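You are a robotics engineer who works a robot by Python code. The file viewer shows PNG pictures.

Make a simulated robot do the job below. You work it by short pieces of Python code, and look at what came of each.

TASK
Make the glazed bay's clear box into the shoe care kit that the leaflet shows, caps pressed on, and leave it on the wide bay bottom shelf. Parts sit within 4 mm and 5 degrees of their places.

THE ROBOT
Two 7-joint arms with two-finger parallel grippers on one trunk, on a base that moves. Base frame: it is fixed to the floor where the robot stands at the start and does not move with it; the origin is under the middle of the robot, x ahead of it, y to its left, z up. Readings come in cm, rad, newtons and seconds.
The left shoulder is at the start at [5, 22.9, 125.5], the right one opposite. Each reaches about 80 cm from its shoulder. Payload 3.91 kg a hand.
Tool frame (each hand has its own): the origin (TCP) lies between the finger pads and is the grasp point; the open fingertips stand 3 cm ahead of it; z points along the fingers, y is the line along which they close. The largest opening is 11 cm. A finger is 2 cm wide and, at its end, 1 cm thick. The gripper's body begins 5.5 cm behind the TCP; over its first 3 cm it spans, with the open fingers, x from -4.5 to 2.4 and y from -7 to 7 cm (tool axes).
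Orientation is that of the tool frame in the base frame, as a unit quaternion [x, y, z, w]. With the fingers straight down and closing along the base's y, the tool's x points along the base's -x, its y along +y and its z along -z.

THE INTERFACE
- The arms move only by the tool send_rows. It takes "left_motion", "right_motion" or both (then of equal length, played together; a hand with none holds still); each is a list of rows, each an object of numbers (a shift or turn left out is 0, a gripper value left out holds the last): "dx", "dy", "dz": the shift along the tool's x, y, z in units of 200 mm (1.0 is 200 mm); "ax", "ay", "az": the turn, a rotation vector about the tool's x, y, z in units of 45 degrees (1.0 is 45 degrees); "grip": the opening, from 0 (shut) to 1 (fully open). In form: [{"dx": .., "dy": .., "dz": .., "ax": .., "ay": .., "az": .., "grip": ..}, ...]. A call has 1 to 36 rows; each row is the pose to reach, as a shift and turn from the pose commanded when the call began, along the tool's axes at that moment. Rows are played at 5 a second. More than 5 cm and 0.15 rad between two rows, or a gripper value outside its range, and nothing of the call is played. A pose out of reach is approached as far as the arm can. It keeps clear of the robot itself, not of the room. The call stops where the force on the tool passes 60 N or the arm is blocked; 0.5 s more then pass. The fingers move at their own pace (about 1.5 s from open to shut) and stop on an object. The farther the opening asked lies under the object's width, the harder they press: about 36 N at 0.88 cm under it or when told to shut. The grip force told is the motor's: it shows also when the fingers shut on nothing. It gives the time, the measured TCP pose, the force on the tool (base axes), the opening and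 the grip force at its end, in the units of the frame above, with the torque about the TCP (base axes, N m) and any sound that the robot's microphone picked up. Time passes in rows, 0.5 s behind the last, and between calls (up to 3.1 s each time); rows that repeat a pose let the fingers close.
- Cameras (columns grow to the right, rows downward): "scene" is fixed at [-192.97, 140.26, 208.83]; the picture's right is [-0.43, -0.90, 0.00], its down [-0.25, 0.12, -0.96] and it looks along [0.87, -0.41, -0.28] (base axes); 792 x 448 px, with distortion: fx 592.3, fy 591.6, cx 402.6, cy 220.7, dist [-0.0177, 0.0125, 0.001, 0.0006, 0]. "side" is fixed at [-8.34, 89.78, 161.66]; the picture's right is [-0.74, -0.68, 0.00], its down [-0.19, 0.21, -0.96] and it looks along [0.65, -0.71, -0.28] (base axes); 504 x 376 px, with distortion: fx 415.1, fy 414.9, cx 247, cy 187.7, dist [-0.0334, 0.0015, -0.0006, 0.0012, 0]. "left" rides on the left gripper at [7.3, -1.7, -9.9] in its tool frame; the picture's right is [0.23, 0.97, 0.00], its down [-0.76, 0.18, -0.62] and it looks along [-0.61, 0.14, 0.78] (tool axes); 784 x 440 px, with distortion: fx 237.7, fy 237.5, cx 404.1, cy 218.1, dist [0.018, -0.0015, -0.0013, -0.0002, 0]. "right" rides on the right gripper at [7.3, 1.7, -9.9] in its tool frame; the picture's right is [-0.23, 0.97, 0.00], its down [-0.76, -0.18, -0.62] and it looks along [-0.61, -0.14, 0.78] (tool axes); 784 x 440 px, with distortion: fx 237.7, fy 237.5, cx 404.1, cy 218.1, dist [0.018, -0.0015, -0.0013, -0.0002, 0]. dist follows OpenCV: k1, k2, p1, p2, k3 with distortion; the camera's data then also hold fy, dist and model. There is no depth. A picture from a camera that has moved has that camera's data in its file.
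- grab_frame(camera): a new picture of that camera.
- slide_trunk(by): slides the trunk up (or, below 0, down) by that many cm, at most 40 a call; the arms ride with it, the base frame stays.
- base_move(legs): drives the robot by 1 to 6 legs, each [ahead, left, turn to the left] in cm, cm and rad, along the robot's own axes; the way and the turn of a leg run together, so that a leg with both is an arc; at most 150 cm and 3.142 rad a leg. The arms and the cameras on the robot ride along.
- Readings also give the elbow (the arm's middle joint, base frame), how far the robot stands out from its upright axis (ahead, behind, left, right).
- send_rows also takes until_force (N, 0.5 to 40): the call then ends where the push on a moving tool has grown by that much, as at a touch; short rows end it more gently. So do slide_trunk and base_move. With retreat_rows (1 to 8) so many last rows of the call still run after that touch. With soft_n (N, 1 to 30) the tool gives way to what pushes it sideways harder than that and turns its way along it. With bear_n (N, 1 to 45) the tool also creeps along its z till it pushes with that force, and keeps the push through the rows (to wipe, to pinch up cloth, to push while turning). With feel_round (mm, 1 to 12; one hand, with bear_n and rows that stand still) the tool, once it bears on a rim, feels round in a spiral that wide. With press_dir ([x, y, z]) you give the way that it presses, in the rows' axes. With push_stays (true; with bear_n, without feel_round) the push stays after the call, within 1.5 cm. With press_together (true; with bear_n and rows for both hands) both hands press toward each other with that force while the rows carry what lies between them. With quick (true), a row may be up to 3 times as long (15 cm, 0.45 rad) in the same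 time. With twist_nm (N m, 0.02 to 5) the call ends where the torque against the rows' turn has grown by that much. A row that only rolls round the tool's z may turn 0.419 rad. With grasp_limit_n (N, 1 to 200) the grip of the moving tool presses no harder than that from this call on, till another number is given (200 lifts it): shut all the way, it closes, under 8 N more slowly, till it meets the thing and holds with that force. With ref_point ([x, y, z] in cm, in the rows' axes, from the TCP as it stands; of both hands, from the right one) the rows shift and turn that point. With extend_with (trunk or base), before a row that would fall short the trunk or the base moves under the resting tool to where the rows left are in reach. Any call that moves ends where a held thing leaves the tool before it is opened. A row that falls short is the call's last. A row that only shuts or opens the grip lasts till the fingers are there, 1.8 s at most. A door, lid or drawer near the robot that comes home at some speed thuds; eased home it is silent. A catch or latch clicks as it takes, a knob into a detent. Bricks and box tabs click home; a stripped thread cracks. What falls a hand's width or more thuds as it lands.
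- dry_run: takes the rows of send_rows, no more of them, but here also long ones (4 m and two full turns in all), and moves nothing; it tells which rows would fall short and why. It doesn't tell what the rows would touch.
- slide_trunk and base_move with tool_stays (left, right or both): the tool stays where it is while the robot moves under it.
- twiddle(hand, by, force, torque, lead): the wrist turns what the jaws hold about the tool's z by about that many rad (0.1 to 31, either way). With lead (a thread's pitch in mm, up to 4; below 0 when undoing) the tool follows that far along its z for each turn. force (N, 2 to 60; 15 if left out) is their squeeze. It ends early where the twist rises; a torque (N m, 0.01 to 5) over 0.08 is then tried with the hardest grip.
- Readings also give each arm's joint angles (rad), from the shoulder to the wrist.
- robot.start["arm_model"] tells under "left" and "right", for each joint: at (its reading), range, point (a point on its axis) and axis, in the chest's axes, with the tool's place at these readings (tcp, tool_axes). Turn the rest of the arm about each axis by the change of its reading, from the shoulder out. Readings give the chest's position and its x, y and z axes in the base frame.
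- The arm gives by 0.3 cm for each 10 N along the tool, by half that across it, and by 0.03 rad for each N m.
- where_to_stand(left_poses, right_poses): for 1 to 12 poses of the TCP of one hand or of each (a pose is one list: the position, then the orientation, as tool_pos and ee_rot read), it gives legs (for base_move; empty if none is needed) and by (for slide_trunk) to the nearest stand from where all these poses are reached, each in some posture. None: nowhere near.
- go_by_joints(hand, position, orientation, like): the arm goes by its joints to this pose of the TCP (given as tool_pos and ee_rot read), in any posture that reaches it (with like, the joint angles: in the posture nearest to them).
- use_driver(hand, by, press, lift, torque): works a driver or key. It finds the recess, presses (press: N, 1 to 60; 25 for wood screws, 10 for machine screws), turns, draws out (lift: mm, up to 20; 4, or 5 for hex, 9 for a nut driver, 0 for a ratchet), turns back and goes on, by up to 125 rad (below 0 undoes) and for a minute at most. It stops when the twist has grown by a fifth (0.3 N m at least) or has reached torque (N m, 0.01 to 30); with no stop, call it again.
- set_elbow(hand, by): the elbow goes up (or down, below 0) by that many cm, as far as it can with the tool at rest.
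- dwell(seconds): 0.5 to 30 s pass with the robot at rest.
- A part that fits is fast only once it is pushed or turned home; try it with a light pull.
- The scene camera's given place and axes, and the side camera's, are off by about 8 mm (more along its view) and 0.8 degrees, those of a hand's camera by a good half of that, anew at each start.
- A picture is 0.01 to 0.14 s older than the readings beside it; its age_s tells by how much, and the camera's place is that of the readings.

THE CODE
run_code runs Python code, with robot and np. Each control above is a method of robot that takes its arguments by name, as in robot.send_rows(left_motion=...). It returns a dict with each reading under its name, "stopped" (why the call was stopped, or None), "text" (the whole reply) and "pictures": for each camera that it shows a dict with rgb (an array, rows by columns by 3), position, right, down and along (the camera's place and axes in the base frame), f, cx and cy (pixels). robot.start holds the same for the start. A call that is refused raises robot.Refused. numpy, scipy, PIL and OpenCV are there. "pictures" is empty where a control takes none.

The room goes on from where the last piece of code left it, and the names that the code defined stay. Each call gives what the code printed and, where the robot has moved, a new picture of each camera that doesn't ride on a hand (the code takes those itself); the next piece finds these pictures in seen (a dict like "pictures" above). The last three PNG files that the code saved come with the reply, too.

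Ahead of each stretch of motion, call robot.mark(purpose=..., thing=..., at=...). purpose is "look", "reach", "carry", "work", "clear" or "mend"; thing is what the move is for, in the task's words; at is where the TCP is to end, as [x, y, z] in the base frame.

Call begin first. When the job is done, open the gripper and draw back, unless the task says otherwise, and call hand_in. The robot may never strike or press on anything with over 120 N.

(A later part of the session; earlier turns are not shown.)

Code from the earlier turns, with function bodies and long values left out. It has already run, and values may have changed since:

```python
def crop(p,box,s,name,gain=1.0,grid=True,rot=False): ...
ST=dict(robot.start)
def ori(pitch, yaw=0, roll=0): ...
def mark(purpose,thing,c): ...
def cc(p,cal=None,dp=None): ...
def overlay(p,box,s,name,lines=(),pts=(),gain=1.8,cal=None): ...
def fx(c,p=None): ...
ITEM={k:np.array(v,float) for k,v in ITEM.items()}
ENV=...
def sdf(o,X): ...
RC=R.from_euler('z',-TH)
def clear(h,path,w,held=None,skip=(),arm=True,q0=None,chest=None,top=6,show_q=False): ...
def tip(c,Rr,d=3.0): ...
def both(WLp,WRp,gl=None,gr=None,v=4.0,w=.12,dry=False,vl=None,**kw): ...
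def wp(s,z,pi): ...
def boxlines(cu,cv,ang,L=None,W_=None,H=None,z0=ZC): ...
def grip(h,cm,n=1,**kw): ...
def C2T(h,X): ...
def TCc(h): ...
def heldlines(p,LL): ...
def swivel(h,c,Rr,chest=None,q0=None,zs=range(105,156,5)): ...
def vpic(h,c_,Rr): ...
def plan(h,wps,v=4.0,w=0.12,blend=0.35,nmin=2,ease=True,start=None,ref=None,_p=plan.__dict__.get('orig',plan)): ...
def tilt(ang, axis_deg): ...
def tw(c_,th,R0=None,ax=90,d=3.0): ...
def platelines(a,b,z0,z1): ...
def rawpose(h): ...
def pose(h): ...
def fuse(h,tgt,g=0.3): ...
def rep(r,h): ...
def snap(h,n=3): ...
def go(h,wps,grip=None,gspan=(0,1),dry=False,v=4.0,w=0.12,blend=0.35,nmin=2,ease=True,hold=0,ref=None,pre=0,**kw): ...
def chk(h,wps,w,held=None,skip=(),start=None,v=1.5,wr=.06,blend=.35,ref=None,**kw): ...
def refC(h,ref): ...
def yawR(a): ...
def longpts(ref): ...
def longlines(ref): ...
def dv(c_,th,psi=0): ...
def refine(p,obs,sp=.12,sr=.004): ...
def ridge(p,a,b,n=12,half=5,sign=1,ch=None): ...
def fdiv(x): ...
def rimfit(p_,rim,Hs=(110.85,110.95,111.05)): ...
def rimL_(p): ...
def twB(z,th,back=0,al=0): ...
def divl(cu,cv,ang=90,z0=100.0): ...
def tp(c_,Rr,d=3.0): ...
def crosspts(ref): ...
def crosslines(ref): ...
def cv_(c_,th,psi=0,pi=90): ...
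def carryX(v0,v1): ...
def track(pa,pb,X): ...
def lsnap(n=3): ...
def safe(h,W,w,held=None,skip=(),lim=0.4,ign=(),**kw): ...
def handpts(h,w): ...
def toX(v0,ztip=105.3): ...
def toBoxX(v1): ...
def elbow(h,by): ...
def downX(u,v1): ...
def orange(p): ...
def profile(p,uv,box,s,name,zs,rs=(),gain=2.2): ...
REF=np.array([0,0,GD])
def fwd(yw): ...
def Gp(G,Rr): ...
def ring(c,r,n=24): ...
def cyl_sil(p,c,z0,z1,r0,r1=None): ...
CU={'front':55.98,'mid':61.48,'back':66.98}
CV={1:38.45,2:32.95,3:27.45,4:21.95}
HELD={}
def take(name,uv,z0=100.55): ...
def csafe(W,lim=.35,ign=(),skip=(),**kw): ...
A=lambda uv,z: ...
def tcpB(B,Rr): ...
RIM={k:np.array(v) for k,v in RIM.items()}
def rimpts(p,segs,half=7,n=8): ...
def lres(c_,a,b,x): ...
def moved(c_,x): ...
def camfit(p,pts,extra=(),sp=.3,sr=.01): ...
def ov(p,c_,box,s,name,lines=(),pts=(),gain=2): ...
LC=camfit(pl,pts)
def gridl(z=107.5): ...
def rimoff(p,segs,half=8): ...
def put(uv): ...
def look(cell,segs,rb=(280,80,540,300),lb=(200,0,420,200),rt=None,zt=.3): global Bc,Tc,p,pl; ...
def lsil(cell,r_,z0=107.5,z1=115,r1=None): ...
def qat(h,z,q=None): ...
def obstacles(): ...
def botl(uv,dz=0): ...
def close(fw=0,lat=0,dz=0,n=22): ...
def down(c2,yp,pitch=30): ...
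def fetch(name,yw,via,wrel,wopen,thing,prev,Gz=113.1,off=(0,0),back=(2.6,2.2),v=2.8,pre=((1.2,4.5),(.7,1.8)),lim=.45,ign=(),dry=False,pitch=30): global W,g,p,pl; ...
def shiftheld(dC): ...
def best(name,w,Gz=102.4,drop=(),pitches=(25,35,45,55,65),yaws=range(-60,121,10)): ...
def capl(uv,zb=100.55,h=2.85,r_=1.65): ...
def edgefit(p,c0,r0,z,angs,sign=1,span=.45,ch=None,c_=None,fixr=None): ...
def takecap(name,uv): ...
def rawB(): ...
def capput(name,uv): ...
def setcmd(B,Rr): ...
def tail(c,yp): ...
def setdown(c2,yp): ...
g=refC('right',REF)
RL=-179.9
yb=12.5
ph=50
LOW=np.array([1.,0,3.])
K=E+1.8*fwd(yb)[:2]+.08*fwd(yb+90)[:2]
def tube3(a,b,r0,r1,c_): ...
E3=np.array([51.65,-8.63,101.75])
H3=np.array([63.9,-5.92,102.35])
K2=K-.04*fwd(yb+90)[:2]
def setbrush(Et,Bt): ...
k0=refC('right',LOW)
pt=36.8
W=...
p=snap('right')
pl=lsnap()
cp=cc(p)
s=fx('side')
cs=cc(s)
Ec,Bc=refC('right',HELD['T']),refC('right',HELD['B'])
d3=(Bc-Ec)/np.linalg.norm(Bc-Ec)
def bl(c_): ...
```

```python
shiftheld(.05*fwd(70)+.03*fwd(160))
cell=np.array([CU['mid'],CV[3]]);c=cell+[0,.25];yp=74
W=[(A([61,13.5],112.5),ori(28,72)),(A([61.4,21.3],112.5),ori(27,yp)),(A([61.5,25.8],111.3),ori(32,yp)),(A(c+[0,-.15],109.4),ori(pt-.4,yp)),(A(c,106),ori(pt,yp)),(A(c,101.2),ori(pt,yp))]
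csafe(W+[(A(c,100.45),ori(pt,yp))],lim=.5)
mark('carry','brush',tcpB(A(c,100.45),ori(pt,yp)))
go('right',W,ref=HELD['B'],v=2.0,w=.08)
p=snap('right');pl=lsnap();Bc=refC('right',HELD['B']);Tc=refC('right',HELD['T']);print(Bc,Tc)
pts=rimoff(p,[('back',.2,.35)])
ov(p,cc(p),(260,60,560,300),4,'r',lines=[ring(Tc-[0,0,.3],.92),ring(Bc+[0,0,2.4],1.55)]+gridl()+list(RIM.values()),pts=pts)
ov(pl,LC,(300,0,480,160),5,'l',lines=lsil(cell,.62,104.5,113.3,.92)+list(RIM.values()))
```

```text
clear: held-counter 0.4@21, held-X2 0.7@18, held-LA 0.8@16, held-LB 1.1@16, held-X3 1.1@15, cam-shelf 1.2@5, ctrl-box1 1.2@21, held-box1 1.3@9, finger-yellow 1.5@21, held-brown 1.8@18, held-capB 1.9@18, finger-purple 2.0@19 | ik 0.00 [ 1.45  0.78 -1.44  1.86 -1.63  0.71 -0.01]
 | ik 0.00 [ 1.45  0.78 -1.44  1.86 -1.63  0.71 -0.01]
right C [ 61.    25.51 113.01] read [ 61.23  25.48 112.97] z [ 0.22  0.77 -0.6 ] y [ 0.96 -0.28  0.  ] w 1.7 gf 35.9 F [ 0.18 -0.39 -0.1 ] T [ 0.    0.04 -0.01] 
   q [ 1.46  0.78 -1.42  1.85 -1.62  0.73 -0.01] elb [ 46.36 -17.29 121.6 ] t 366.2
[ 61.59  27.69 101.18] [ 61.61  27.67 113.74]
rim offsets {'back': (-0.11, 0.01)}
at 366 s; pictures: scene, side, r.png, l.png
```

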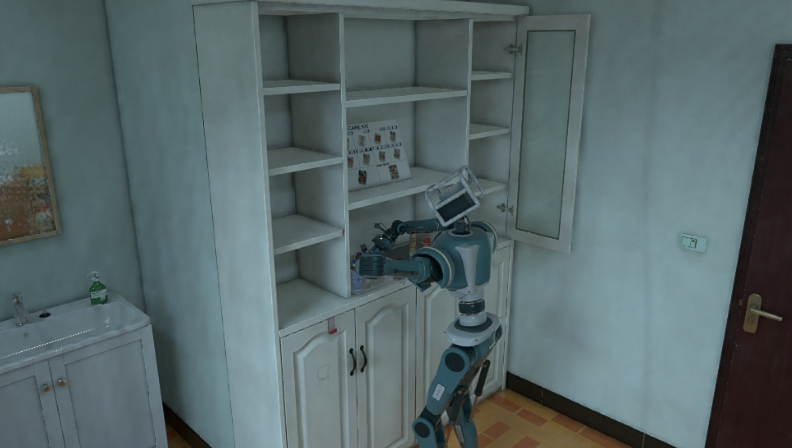

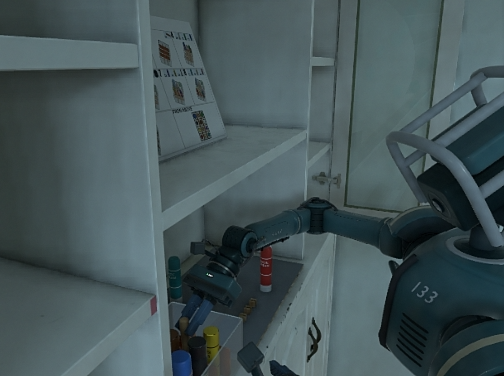

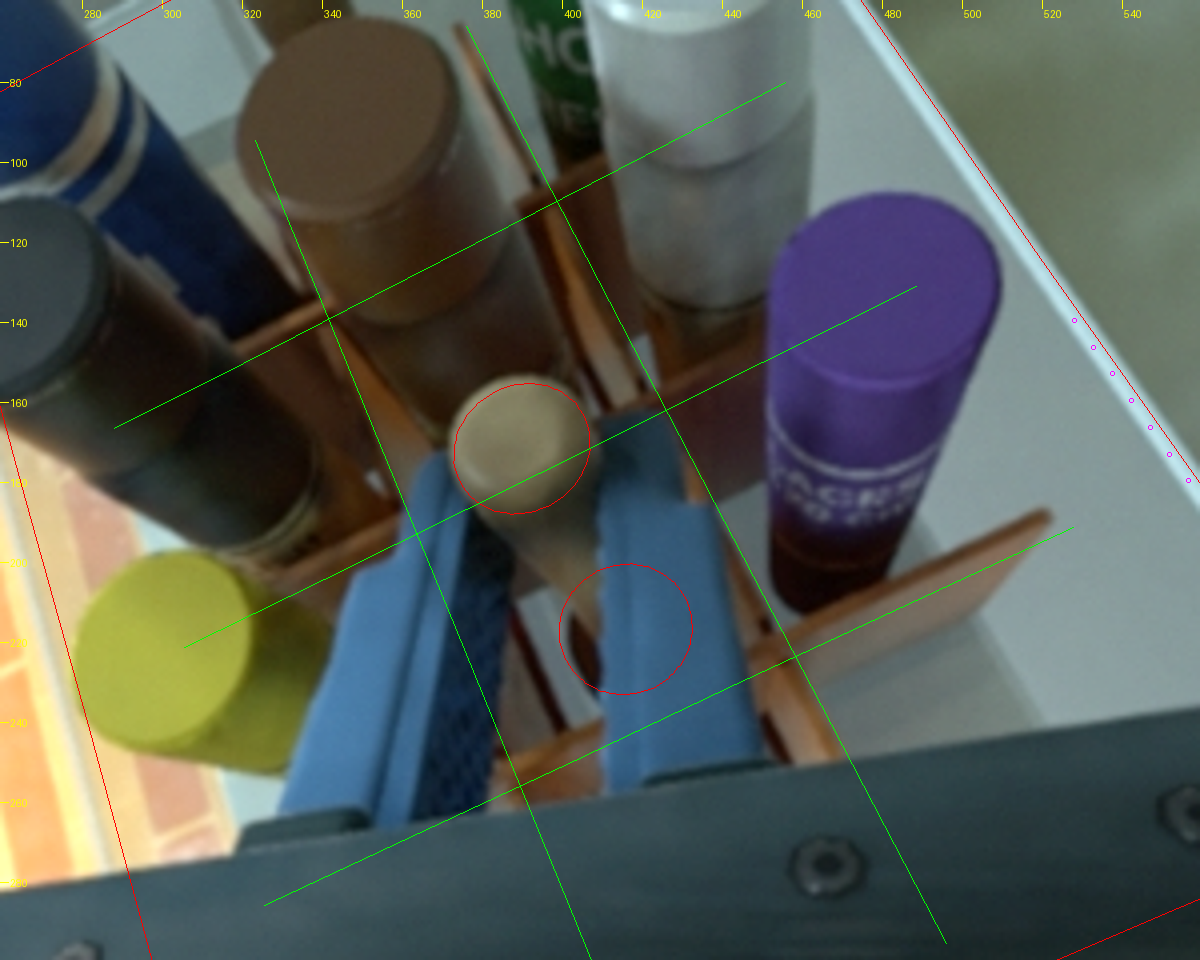

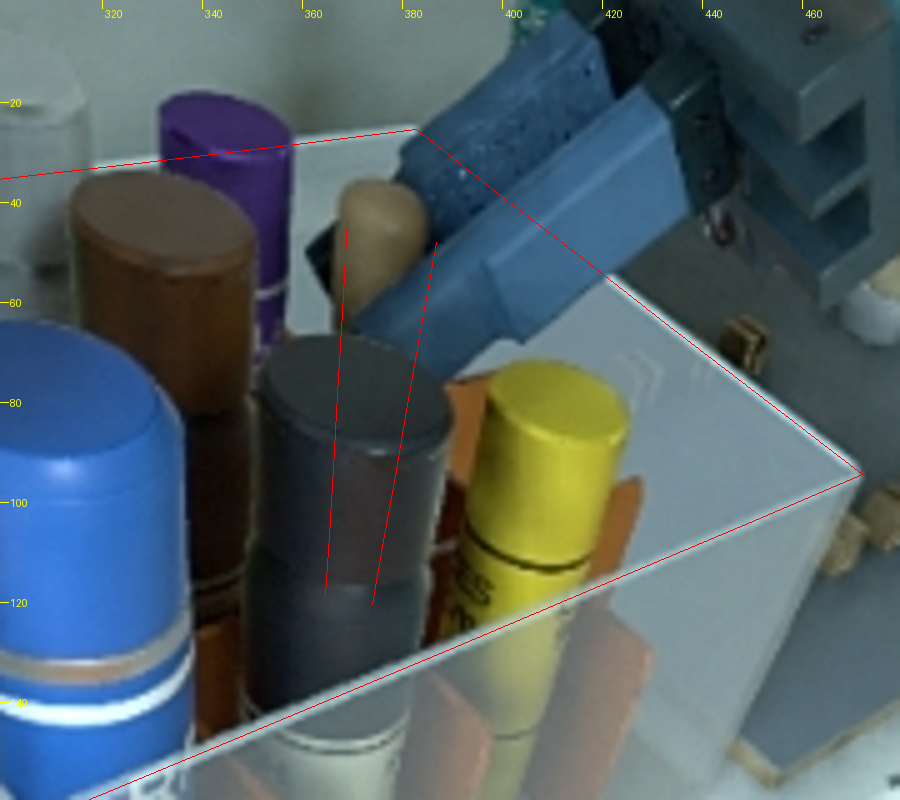

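```python
c2=Bc[:2]+[-.23,.04]
r=go('right',[(A(c2,100.9),ori(pt,yp)),(A(c2,99.9),ori(pt,yp))],ref=HELD['B'],v=.3,ease=False,until_force=2.5)
p=snap('right');pl=lsnap();Bc=refC('right',HELD['B']);Tc=refC('right',HELD['T']);print(Bc,Tc)
pts=rimoff(p,[('back',.2,.35)])
ov(p,cc(p),(260,60,560,300),4,'r',lines=[ring(Tc-[0,0,.3],.92),ring(Bc+[0,0,2.4],1.55)]+gridl()+list(RIM.values()),pts=pts)
ov(pl,LC,(300,0,480,160),5,'l',lines=lsil(cell,.62,104.5,112.6,.92)+list(RIM.values()))
```

```text
right C [ 60.77  25.57 112.22] read [ 60.75  25.61 112.23] z [ 0.22  0.77 -0.6 ] y [ 0.96 -0.28  0.  ] w 1.7 gf 36.6 F [-1.    0.48 -0.3 ] T [-0.03 -0.02  0.01] 
   q [ 1.44  0.78 -1.43  1.87 -1.65  0.72  0.01] elb [ 46.29 -17.21 121.61] t 367.7
  >> stopped in row 5 (right hand): the force on the tool changed by as much as was asked; the commanded pose now lies on the row's line, as far along as the tool got
[ 61.36  27.75 100.4 ] [ 61.38  27.72 112.95]
rim offsets {'back': (-0.01, 0.01)}
at 368 s; pictures: scene, side, r.png, l.png
```

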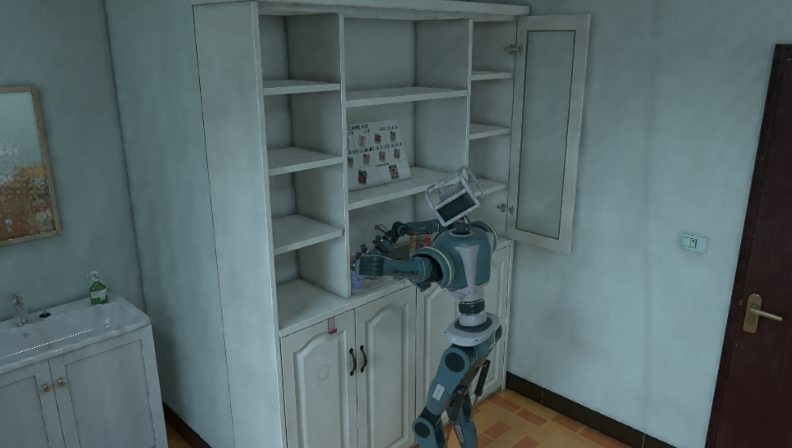

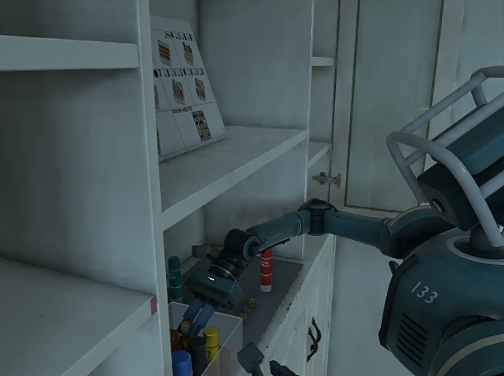

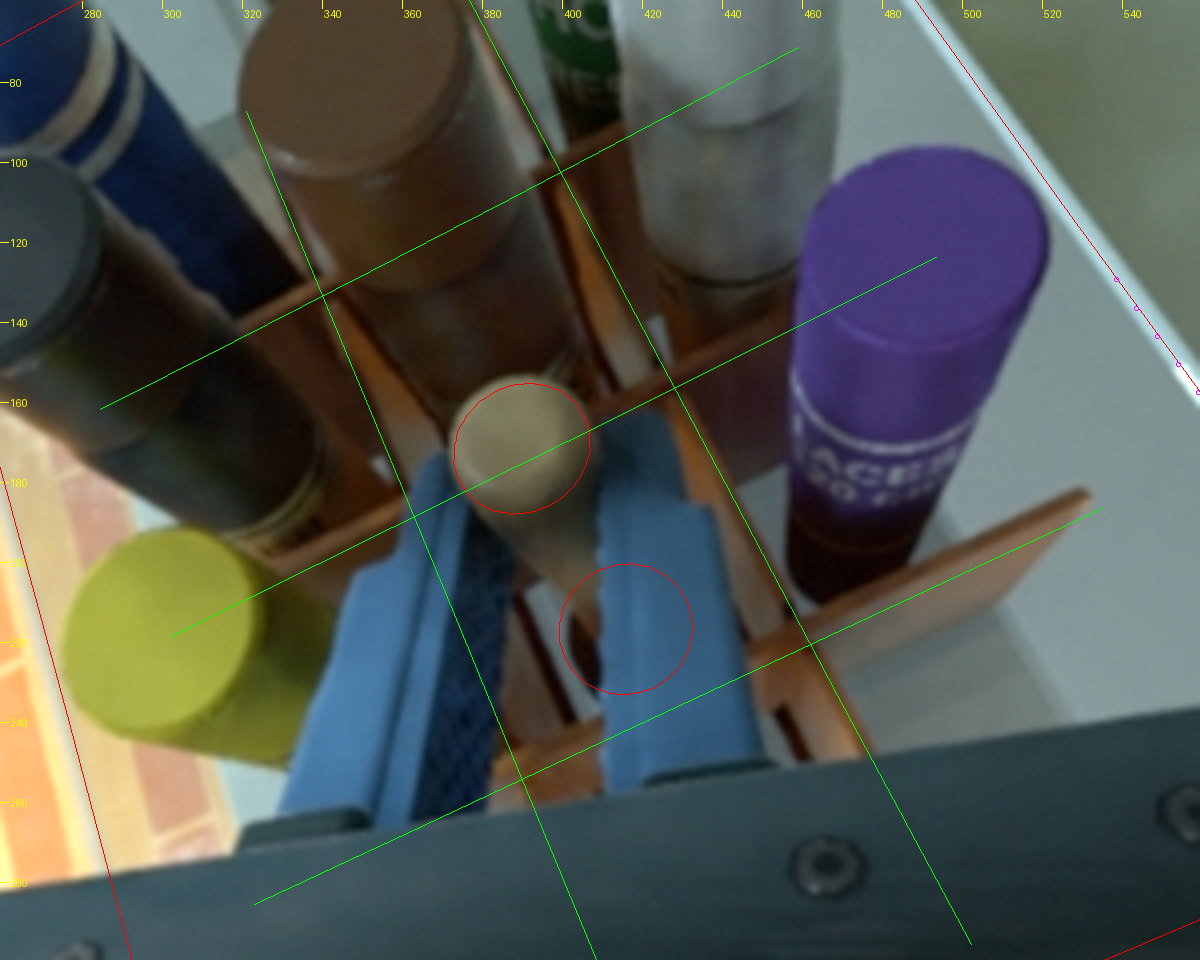

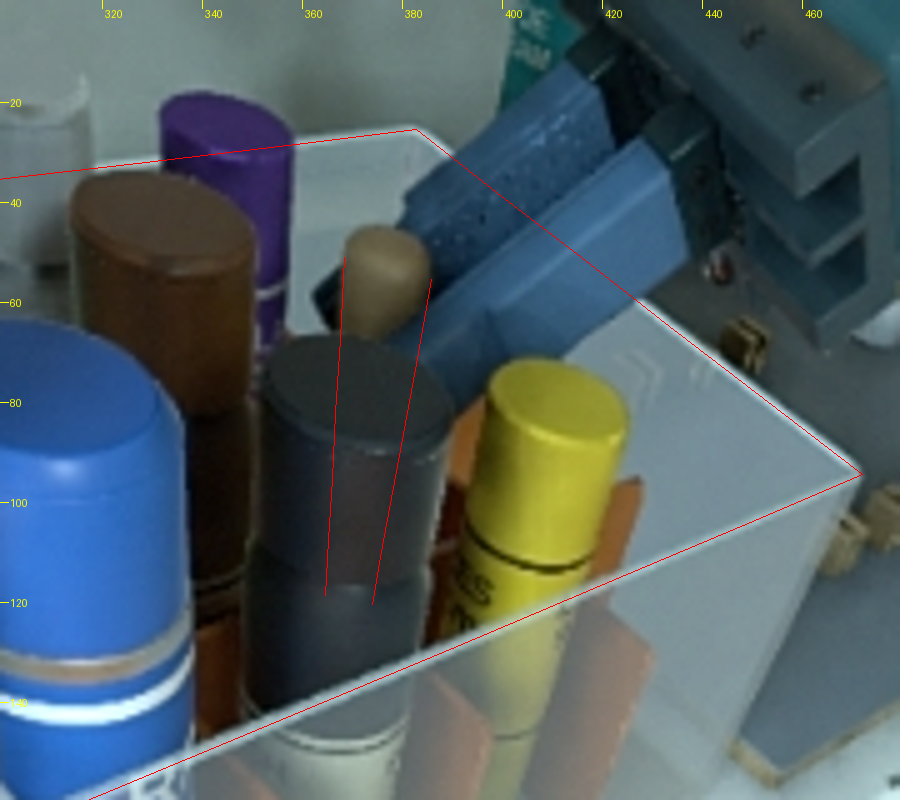

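```python
put(cell);ITEM['brush2'][2]=112.95
fetch('teal',56,[(A([66,15],117.3),ori(32,68))],3.2,4.7,'teal tube','brush',Gz=112.85,back=(1.9,3.8),pre=((1.2,4.4),(.7,1.7)),v=2.6,lim=.45,ign=('finger-yellow','finger-purple'),off=(.05,.1))
def tubel(uv,top): return [ring(A(uv,top),1.15),(ring(A(uv,top-.8),1.5),(255,255,0))]
overlay(p,(300,100,520,290),5,'r',lines=tubel(g,113.5)+cyl_sil(p,g,100.9,112.7,1.55),gain=2)
ov(pl,LC,(300,0,480,160),5,'l',lines=lsil(cell,.62,104.5,112.6,.92)+list(RIM.values()))
```

```text
clear: finger-brush2 0.4@0, finger-yellow 0.7@0, finger-purple 1.5@0, ctrl-box1 1.7@0, finger-LB 2.6@0, finger-LA 2.6@0, finger-capB 2.9@0, finger-brown 3.0@0, finger-X3 3.1@0, finger-brown_s 3.1@0, rail-box1 3.2@0, rail-box0 3.2@0 | ik 0.00 [ 1.51  0.83 -1.38  1.9  -1.55  0.79 -0.02]
 | ik 0.00 [ 1.51  0.83 -1.38  1.9  -1.55  0.79 -0.02]
  clear: finger-yellow 0.0@0, finger-teal 0.8@24, finger-purple 0.8@0, finger-brush2 1.2@0, ctrl-box1 1.8@0, finger-LB 2.7@0, finger-LA 2.7@0, finger-capK 2.8@0, finger-black 3.0@0, finger-black_s 3.0@0, finger-capB 3.0@0, finger-X3 3.1@0 | ik 0.00 [ 1.32  1.04 -1.23  1.4  -1.17  0.75 -0.64]
 | ik 0.00 [ 1.32  1.04 -1.23  1.4  -1.17  0.75 -0.64]
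right C [ 60.77  25.57 112.22] read [ 60.75  25.62 112.24] z [ 0.22  0.77 -0.6 ] y [ 0.96 -0.28  0.  ] w 3.23 gf 0.0 F [-0.4  -0.49 -0.2 ] T [-0.03 -0.02  0.02] 
   q [ 1.45  0.78 -1.43  1.86 -1.64  0.73  0.01] elb [ 46.14 -16.86 121.6 ] t 368.3
right C [ 76.95   3.8  113.91] read [ 76.92   3.76 113.92] z [ 0.48  0.72 -0.5 ] y [ 0.83 -0.56  0.  ] w 4.7 gf 0.1 F [-0.83 -0.22 -0.1 ] T [ 0.02 -0.01 -0.02] 
   q [ 1.3   1.03 -1.19  1.41 -1.2   0.76 -0.63] elb [ 41.31 -23.74 120.21] t 371.9
[ 77.97   5.3  112.85]
at 372 s; pictures: scene, side, r.png, l.png
```

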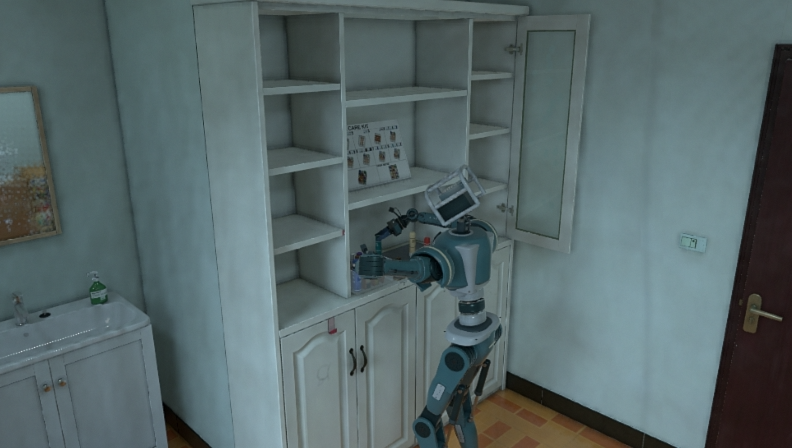

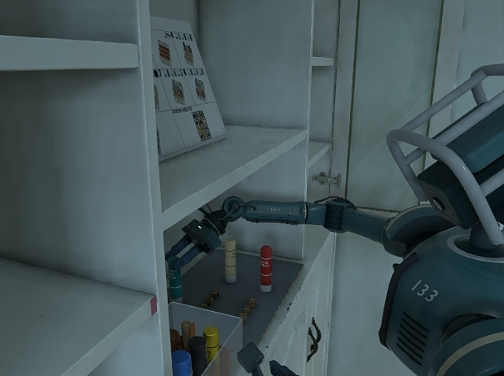

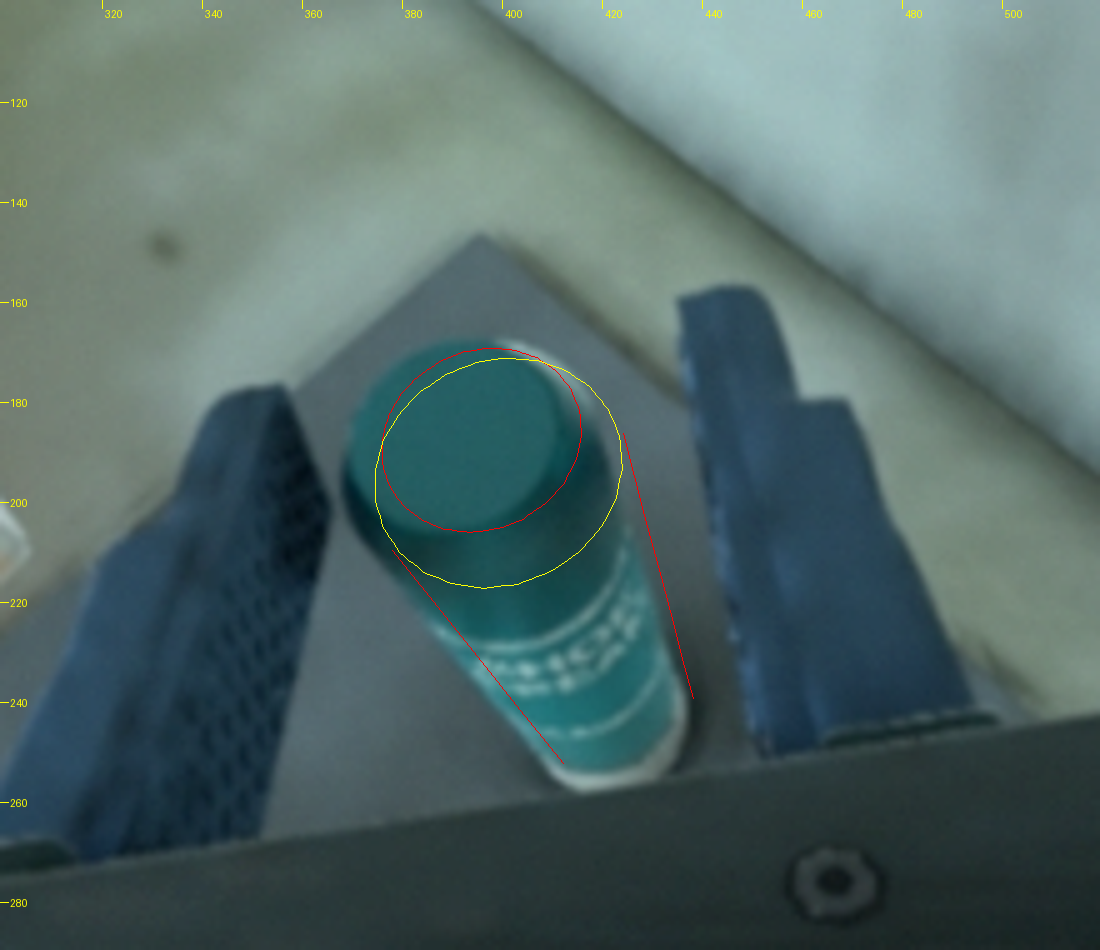

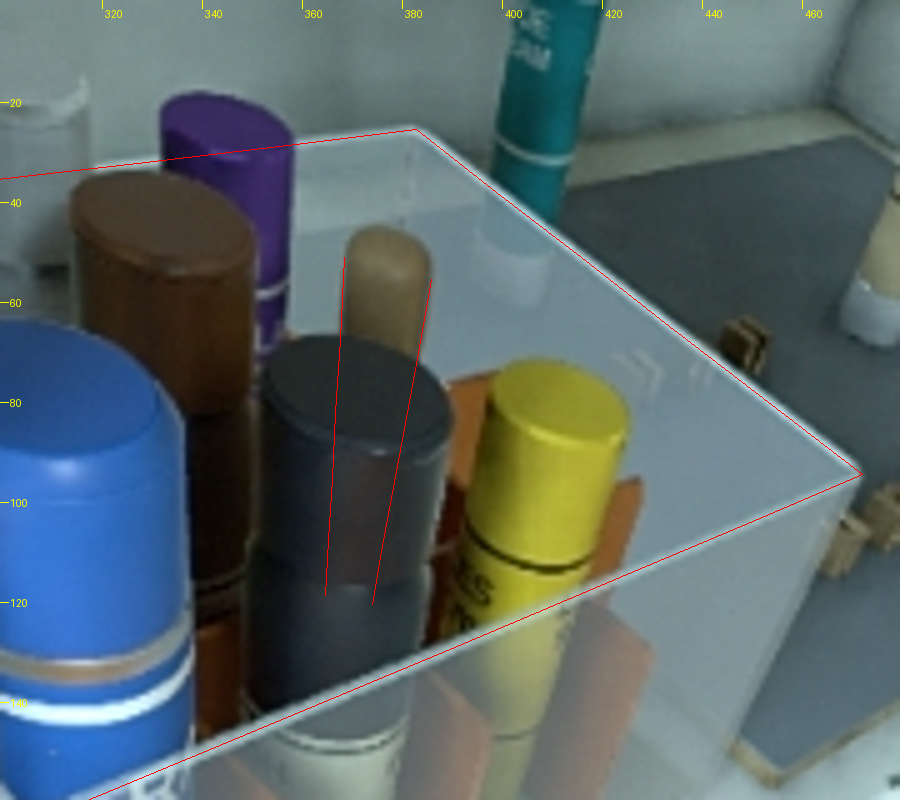

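```python
close(.08,.25,dz=.07,n=32)
assert 2.8<ST['right_width']<3.15
p=snap('right');g=refC('right',REF);uv=g[:2]-.12*fwd(56)[:2];print(g)
overlay(p,(330,130,470,280),6,'r2',lines=tubel(uv,113.5)+cyl_sil(p,uv,100.9,112.7,1.55),gain=2)
ITEM['teal'][2]=113.5;take('teal',uv);cell=np.array([CU['back'],CV[4]]);c=cell+[0,.25];yp=72
def tail4(c,yp): return [(A(c+[0,.1],112.3),ori(19,yp)),(A(c+[0,.1],109.3),ori(28.5,yp)),(A(c,106),ori(30,yp)),(A(c,100.8),ori(30,yp))]
W=[(A(uv+[-.1,.1],104),ori(29,57)),(A([73,10.5],110.5),ori(21,64)),(A([68.5,15.5],112.4),ori(17.5,70))]+tail4(c,yp)
csafe(W+[(A(c,100.1),ori(30,yp))],lim=.2)
```

```text
right C [ 76.81   4.02 114.  ] read [ 76.86   4.06 114.07] z [ 0.48  0.72 -0.5 ] y [ 0.83 -0.56  0.  ] w 2.98 gf 31.8 F [-0.06 -0.73 -0.5 ] T [-0.01 -0.05  0.01] 
   q [ 1.3   1.03 -1.2   1.42 -1.2   0.76 -0.62] elb [ 41.33 -23.66 120.29] t 373.0
[ 77.83   5.52 112.95]
  clear: held-counter 0.1@28, finger-box2 0.2@28, held-mat 0.8@0, held-X3 0.9@22, cam-shelf 0.9@17, held-box2 1.0@28, held-box1 1.1@17, held-LA 1.2@23, finger-box1 1.5@28, held-purple 2.2@20, finger-purple 2.2@28, wrist-shelf 3.6@20 | ik 0.00 [ 1.35  0.88 -1.33  1.73 -1.38  0.66 -0.36]
 | ik 0.00 [ 1.35  0.88 -1.33  1.73 -1.38  0.66 -0.36]
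at 373 s; pictures: scene, side, r2.png
```

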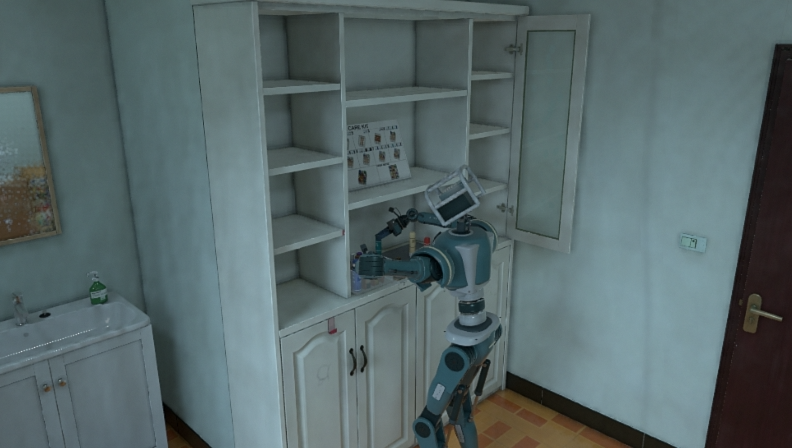

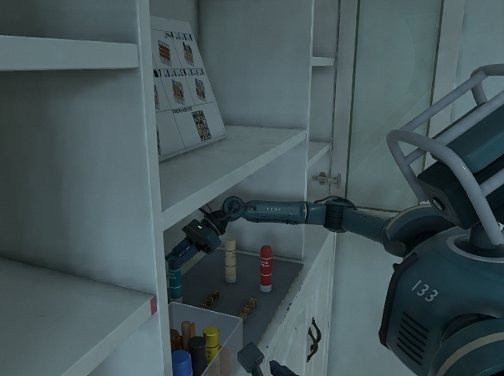

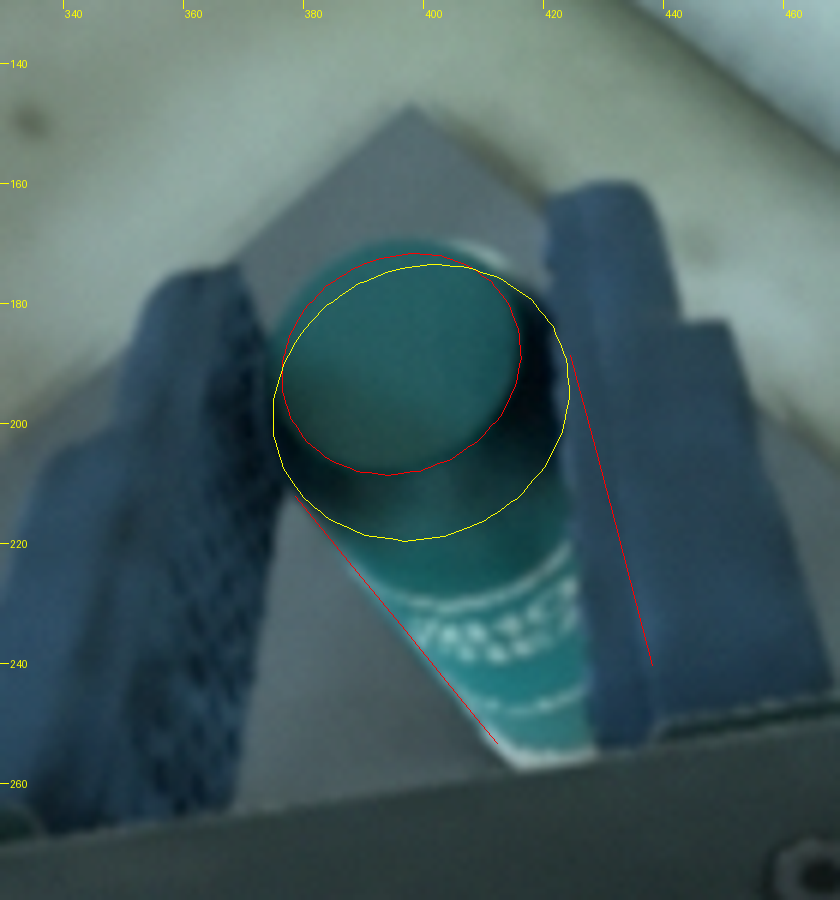

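```python
shiftheld(.03*fwd(56))
mark('carry','teal tube',tcpB(A(c,100.1),ori(30,yp)))
r=go('right',W,ref=HELD['B'],v=2.0,w=.08)
look(cell,[('back',.3,.42)],rb=(220,50,520,300),lb=(320,0,500,160),rt=1.15,zt=0)
```

```text
right C [ 66.46  20.49 114.27] read [ 66.47  20.45 114.31] z [ 0.27  0.82 -0.5 ] y [ 0.95 -0.31 -0.  ] w 2.98 gf 31.1 F [ 0.21 -1.15 -1.2 ] T [ 0.    0.01 -0.02] 
   q [ 1.41  0.88 -1.37  1.72 -1.34  0.65 -0.37] elb [ 44.37 -20.06 121.18] t 378.0
B [ 66.98  22.2  100.82] T [ 66.99  22.13 113.77]
rim offsets {'back': (-0.07, 0.01)}
at 378 s; pictures: scene, side, r.png, l.png
```

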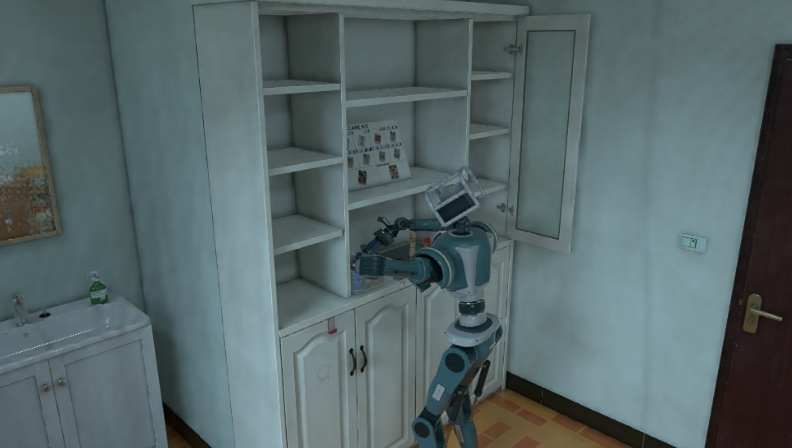

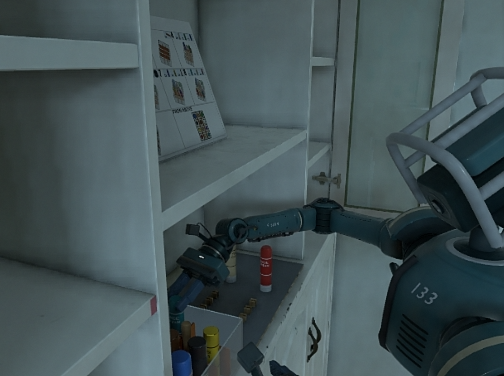

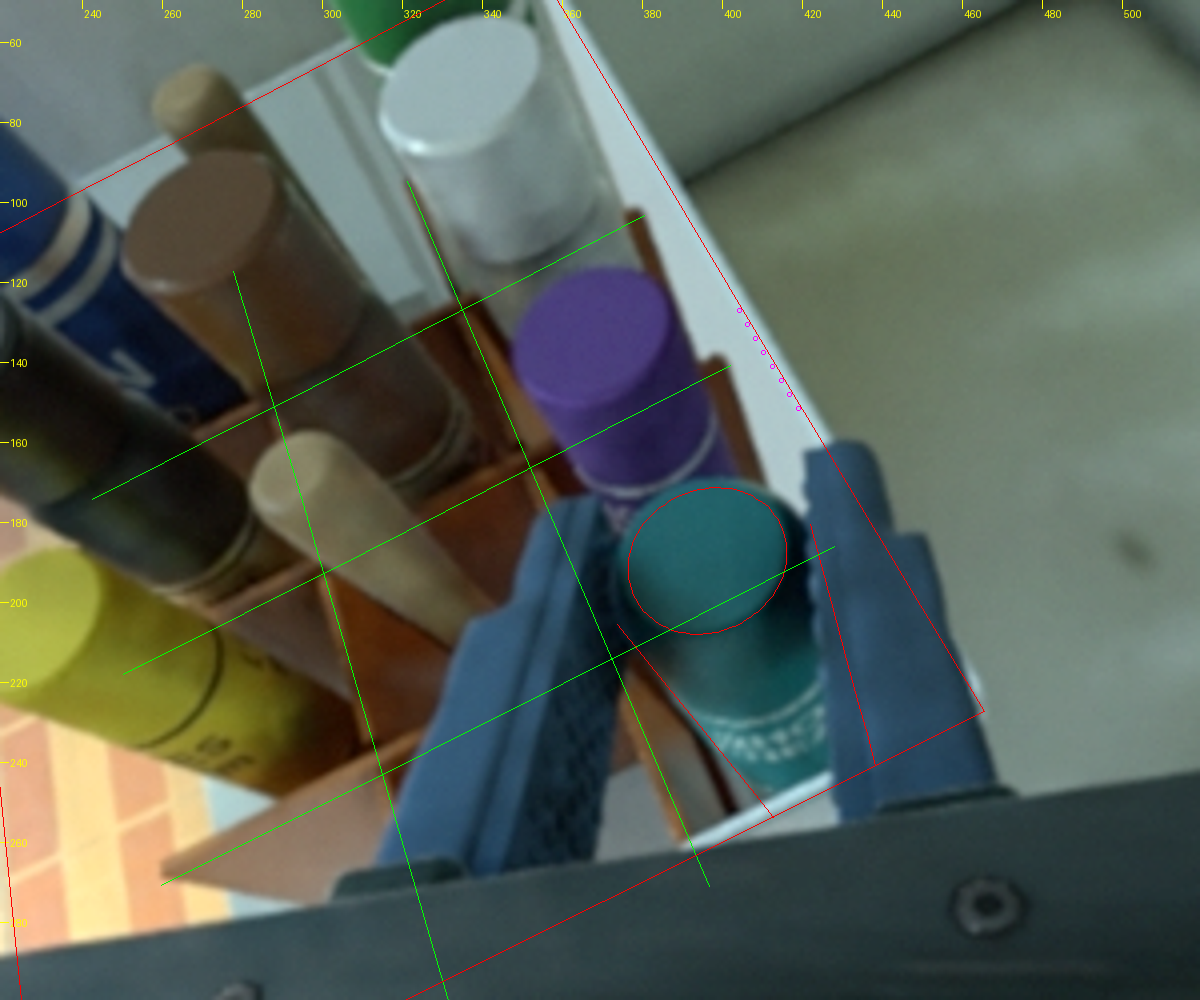

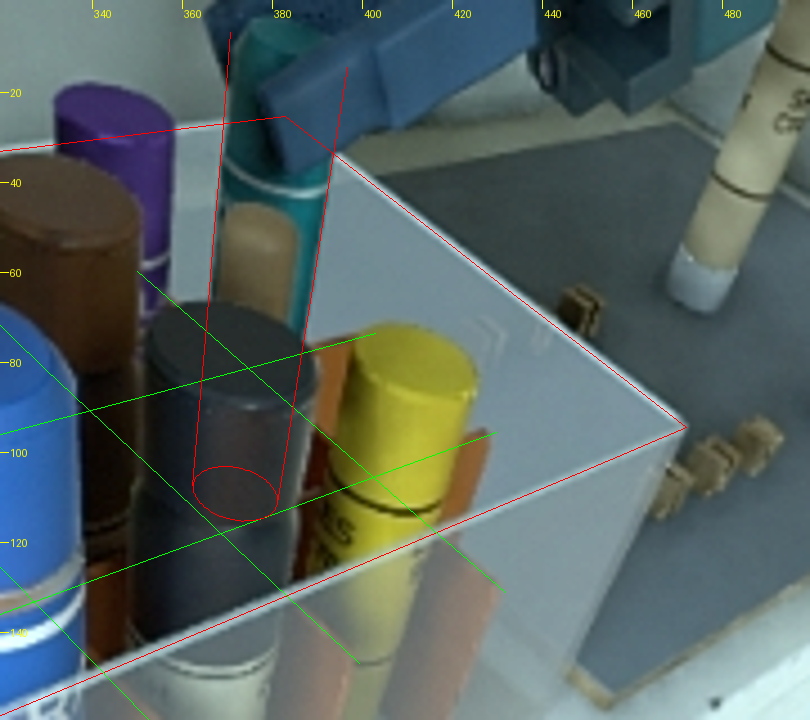

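```python
setdown([66.95,22.21],yp)
put(cell)
ITEM['beige'][2:]=[113.55,1.55];ITEM['red'][2:]=[113.55,1.55]
fetch('beige',46,[(A([67.5,5],117.3),ori(30,60))],3.75,4.7,'beige tube','teal tube',Gz=112.3,back=(2.3,2.4),pre=((1.2,4.8),(.7,1.8)),v=2.8,lim=.45,ign=('finger-box2',))
overlay(p,(300,100,520,290),5,'r',lines=tubel(g,113.5)+cyl_sil(p,g,100.9,112.7,1.55),gain=2)
ov(pl,LC,(320,0,500,160),5,'l',lines=lsil(cell,1.55,107,112.6)+list(RIM.values()))
```

```text
right C [ 66.41  20.49 113.52] read [ 66.37  20.43 113.53] z [ 0.27  0.82 -0.5 ] y [ 0.95 -0.31 -0.  ] w 2.98 gf 31.5 F [-0.62 -0.52 -0.6 ] T [0.   0.01 0.03] 
   q [ 1.4   0.89 -1.37  1.73 -1.35  0.64 -0.37] elb [ 44.41 -20.15 120.57] t 379.5
  >> stopped in row 4 (right hand): the force on the tool changed by as much as was asked; the commanded pose now lies on the row's line, as far along as the tool got
B [ 66.93  22.21 100.08]
  clear: finger-teal 0.2@0, finger-box2 0.7@0, finger-box1 1.5@0, finger-purple 2.8@0, finger-brush2 3.7@0, finger-LA 4.1@0, finger-X3 4.6@0, forearm-red 4.7@0, rail-box1 4.8@0, ctrl-box1 5.6@0, rail-teal 6.4@0, finger-LB 6.8@0 | ik 0.00 [ 1.43  0.95 -1.34  1.78 -1.31  0.69 -0.37]
 | ik 0.00 [ 1.43  0.95 -1.34  1.78 -1.31  0.69 -0.37]
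  clear: finger-teal 0.7@0, finger-box2 0.7@0, finger-beige 0.8@26, finger-box1 1.5@0, rail-red 2.0@28, finger-purple 2.9@0, forearm-rwall 3.3@24, finger-brush2 3.3@0, finger-red 3.5@28, ctrl-red 3.9@19, finger-LA 4.1@0, wrist-rwall 4.2@24 | ik 0.00 [ 1.31  1.58 -1.34  1.71 -0.89  0.65 -0.82]
 | ik 0.00 [ 1.31  1.58 -1.34  1.71 -0.89  0.65 -0.82]
right C [ 66.41  20.49 113.52] read [ 66.37  20.44 113.53] z [ 0.27  0.82 -0.5 ] y [ 0.95 -0.31 -0.  ] w 3.76 gf 0.0 F [-0.62 -0.52  0.5 ] T [ 0.    0.   -0.02] 
   q [ 1.4   0.88 -1.37  1.72 -1.35  0.65 -0.37] elb [ 44.65 -19.93 120.97] t 380.0
right C [ 68.03 -12.2  113.39] read [ 67.99 -12.21 113.5 ] z [ 0.6   0.62 -0.5 ] y [ 0.72 -0.7  -0.  ] w 4.66 gf 0.1 F [-0.07  0.67  0.3 ] T [ 0.01 -0.01  0.04] 
   q [ 1.21  1.58 -1.24  1.71 -0.89  0.65 -0.81] elb [ 27.56 -32.45 124.18] t 384.1
[ 69.3  -10.89 112.35]
at 384 s; pictures: scene, side, r.png, l.png
```

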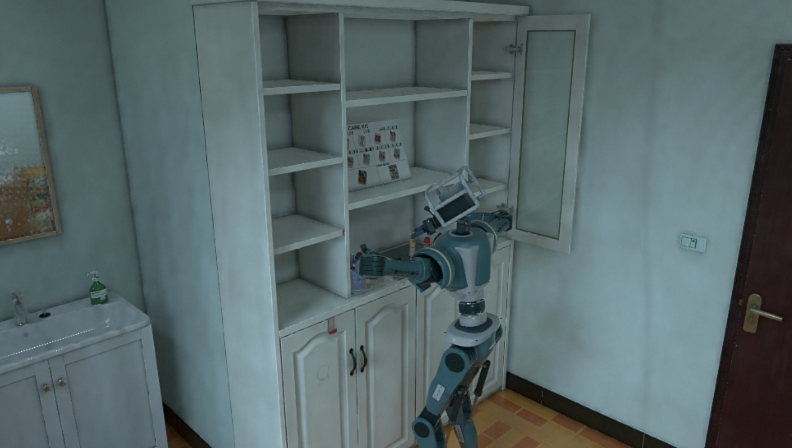

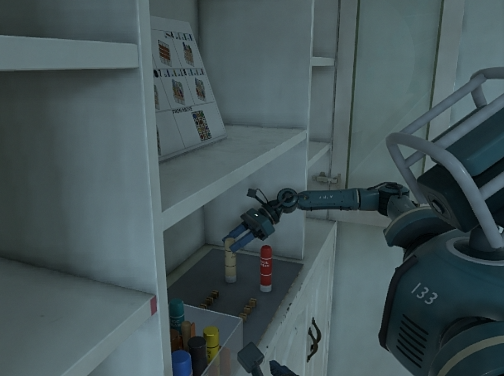

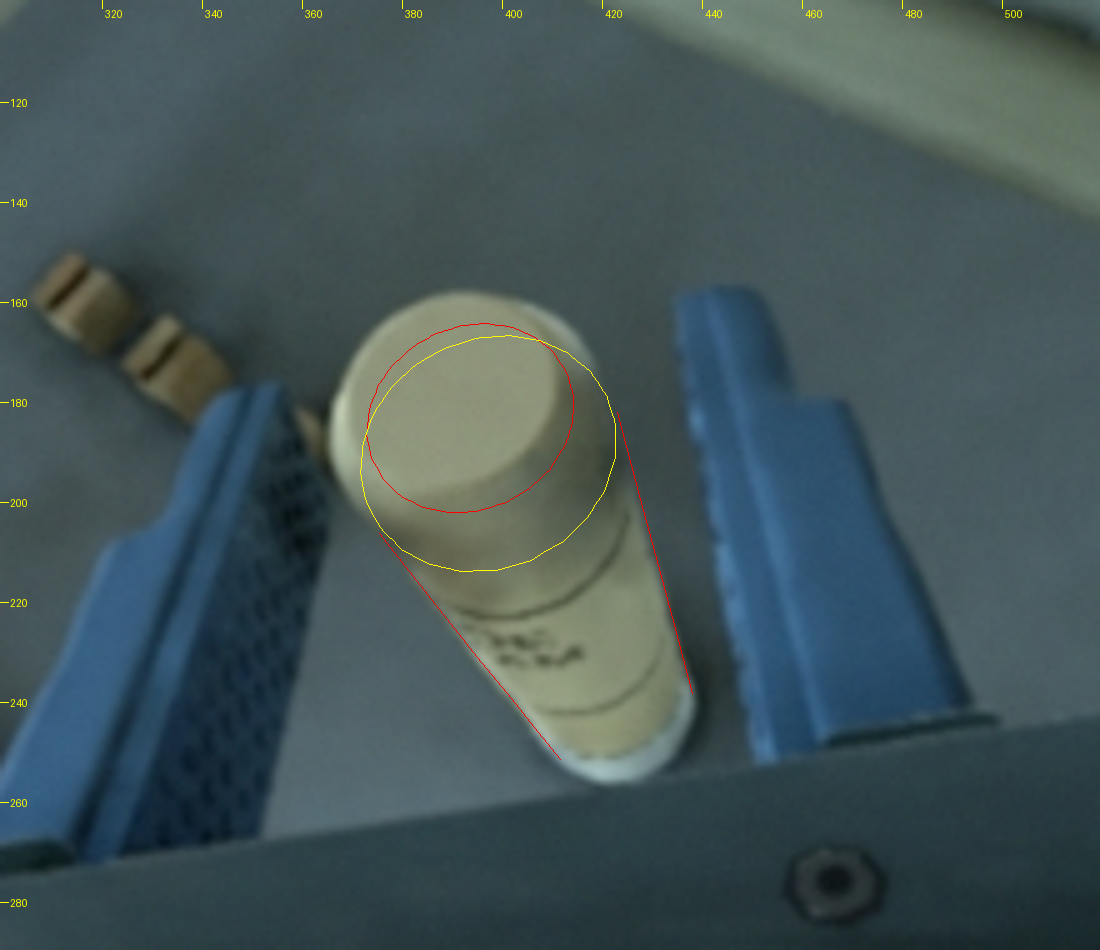

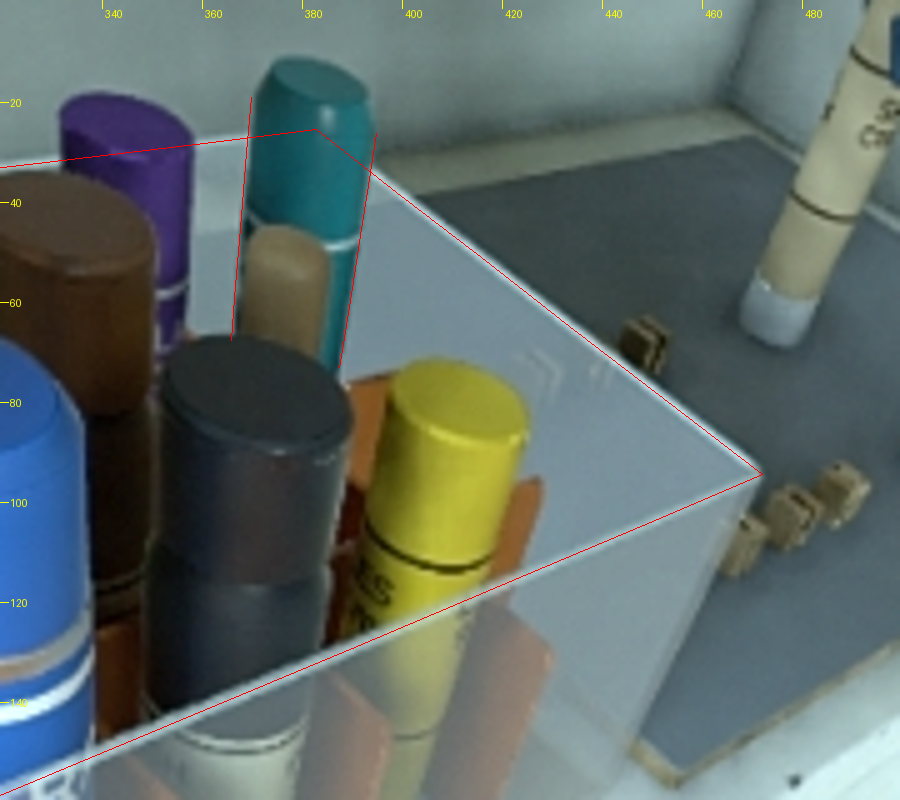

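```python
close(.22,.1,n=32)
assert 2.8<ST['right_width']<3.15
p=snap('right');g=refC('right',REF);uv=g[:2]-.08*fwd(46)[:2];print(g)
overlay(p,(330,130,470,280),5,'r2',lines=tubel(uv,113.75)+cyl_sil(p,uv,100.9,112.7,1.55),gain=2)
ITEM['beige'][2]=113.75;take('beige',uv);cell=np.array([CU['mid'],CV[4]]);c=cell+[0,.25];yp=72
W=[(A(uv+[-.1,.2],104),ori(29,47)),(A([65,2],109),ori(24,58)),(A([62.3,14],112.4),ori(18,69))]+tail4(c,yp)
csafe(W+[(A(c,100.1),ori(30,yp))],lim=.5)
mark('carry','beige tube',tcpB(A(c,100.1),ori(30,yp)))
r=go('right',W,ref=HELD['B'],v=2.2,w=.08)
look(cell,[('back',.22,.3)],rb=(250,50,560,300),lb=(320,0,500,160),rt=1.15,zt=0)
```

```text
right C [ 68.13 -11.97 113.38] read [ 68.16 -11.97 113.36] z [ 0.6   0.62 -0.5 ] y [ 0.72 -0.7  -0.  ] w 2.99 gf 32.1 F [ 0.5  -0.94 -0.4 ] T [ 0.01  0.01 -0.02] 
   q [ 1.21  1.57 -1.24  1.71 -0.9   0.65 -0.8 ] elb [ 27.88 -31.89 123.78] t 385.2
[ 69.39 -10.66 112.34]
  clear: held-counter 0.1@36, held-mat 0.8@0, held-LA 0.8@32, held-X3 0.9@30, finger-box1 0.9@36, held-box1 1.1@25, held-LB 1.2@31, finger-teal 1.3@35, cam-shelf 1.5@25, held-brush2_h 2.0@36, rail-red 2.1@0, held-teal 2.4@25 | ik 0.00 [ 1.39  0.97 -1.4   1.96 -1.56  0.58 -0.11]
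 | ik 0.00 [ 1.39  0.97 -1.4   1.96 -1.56  0.58 -0.11]
right C [ 60.92  20.56 113.65] read [ 60.86  20.57 113.68] z [ 0.27  0.82 -0.5 ] y [ 0.95 -0.31  0.  ] w 2.98 gf 31.5 F [ 0.13  0.91 -0.4 ] T [ 0.02  0.02 -0.01] 
   q [ 1.44  0.98 -1.45  1.96 -1.54  0.57 -0.12] elb [ 42.86 -22.48 121.98] t 390.9
B [ 61.46  22.19 100.81] T [ 61.45  22.21 114.01]
rim offsets {'back': (0.03, 0.0)}
at 391 s; pictures: scene, side, r2.png, r.png, l.png
```

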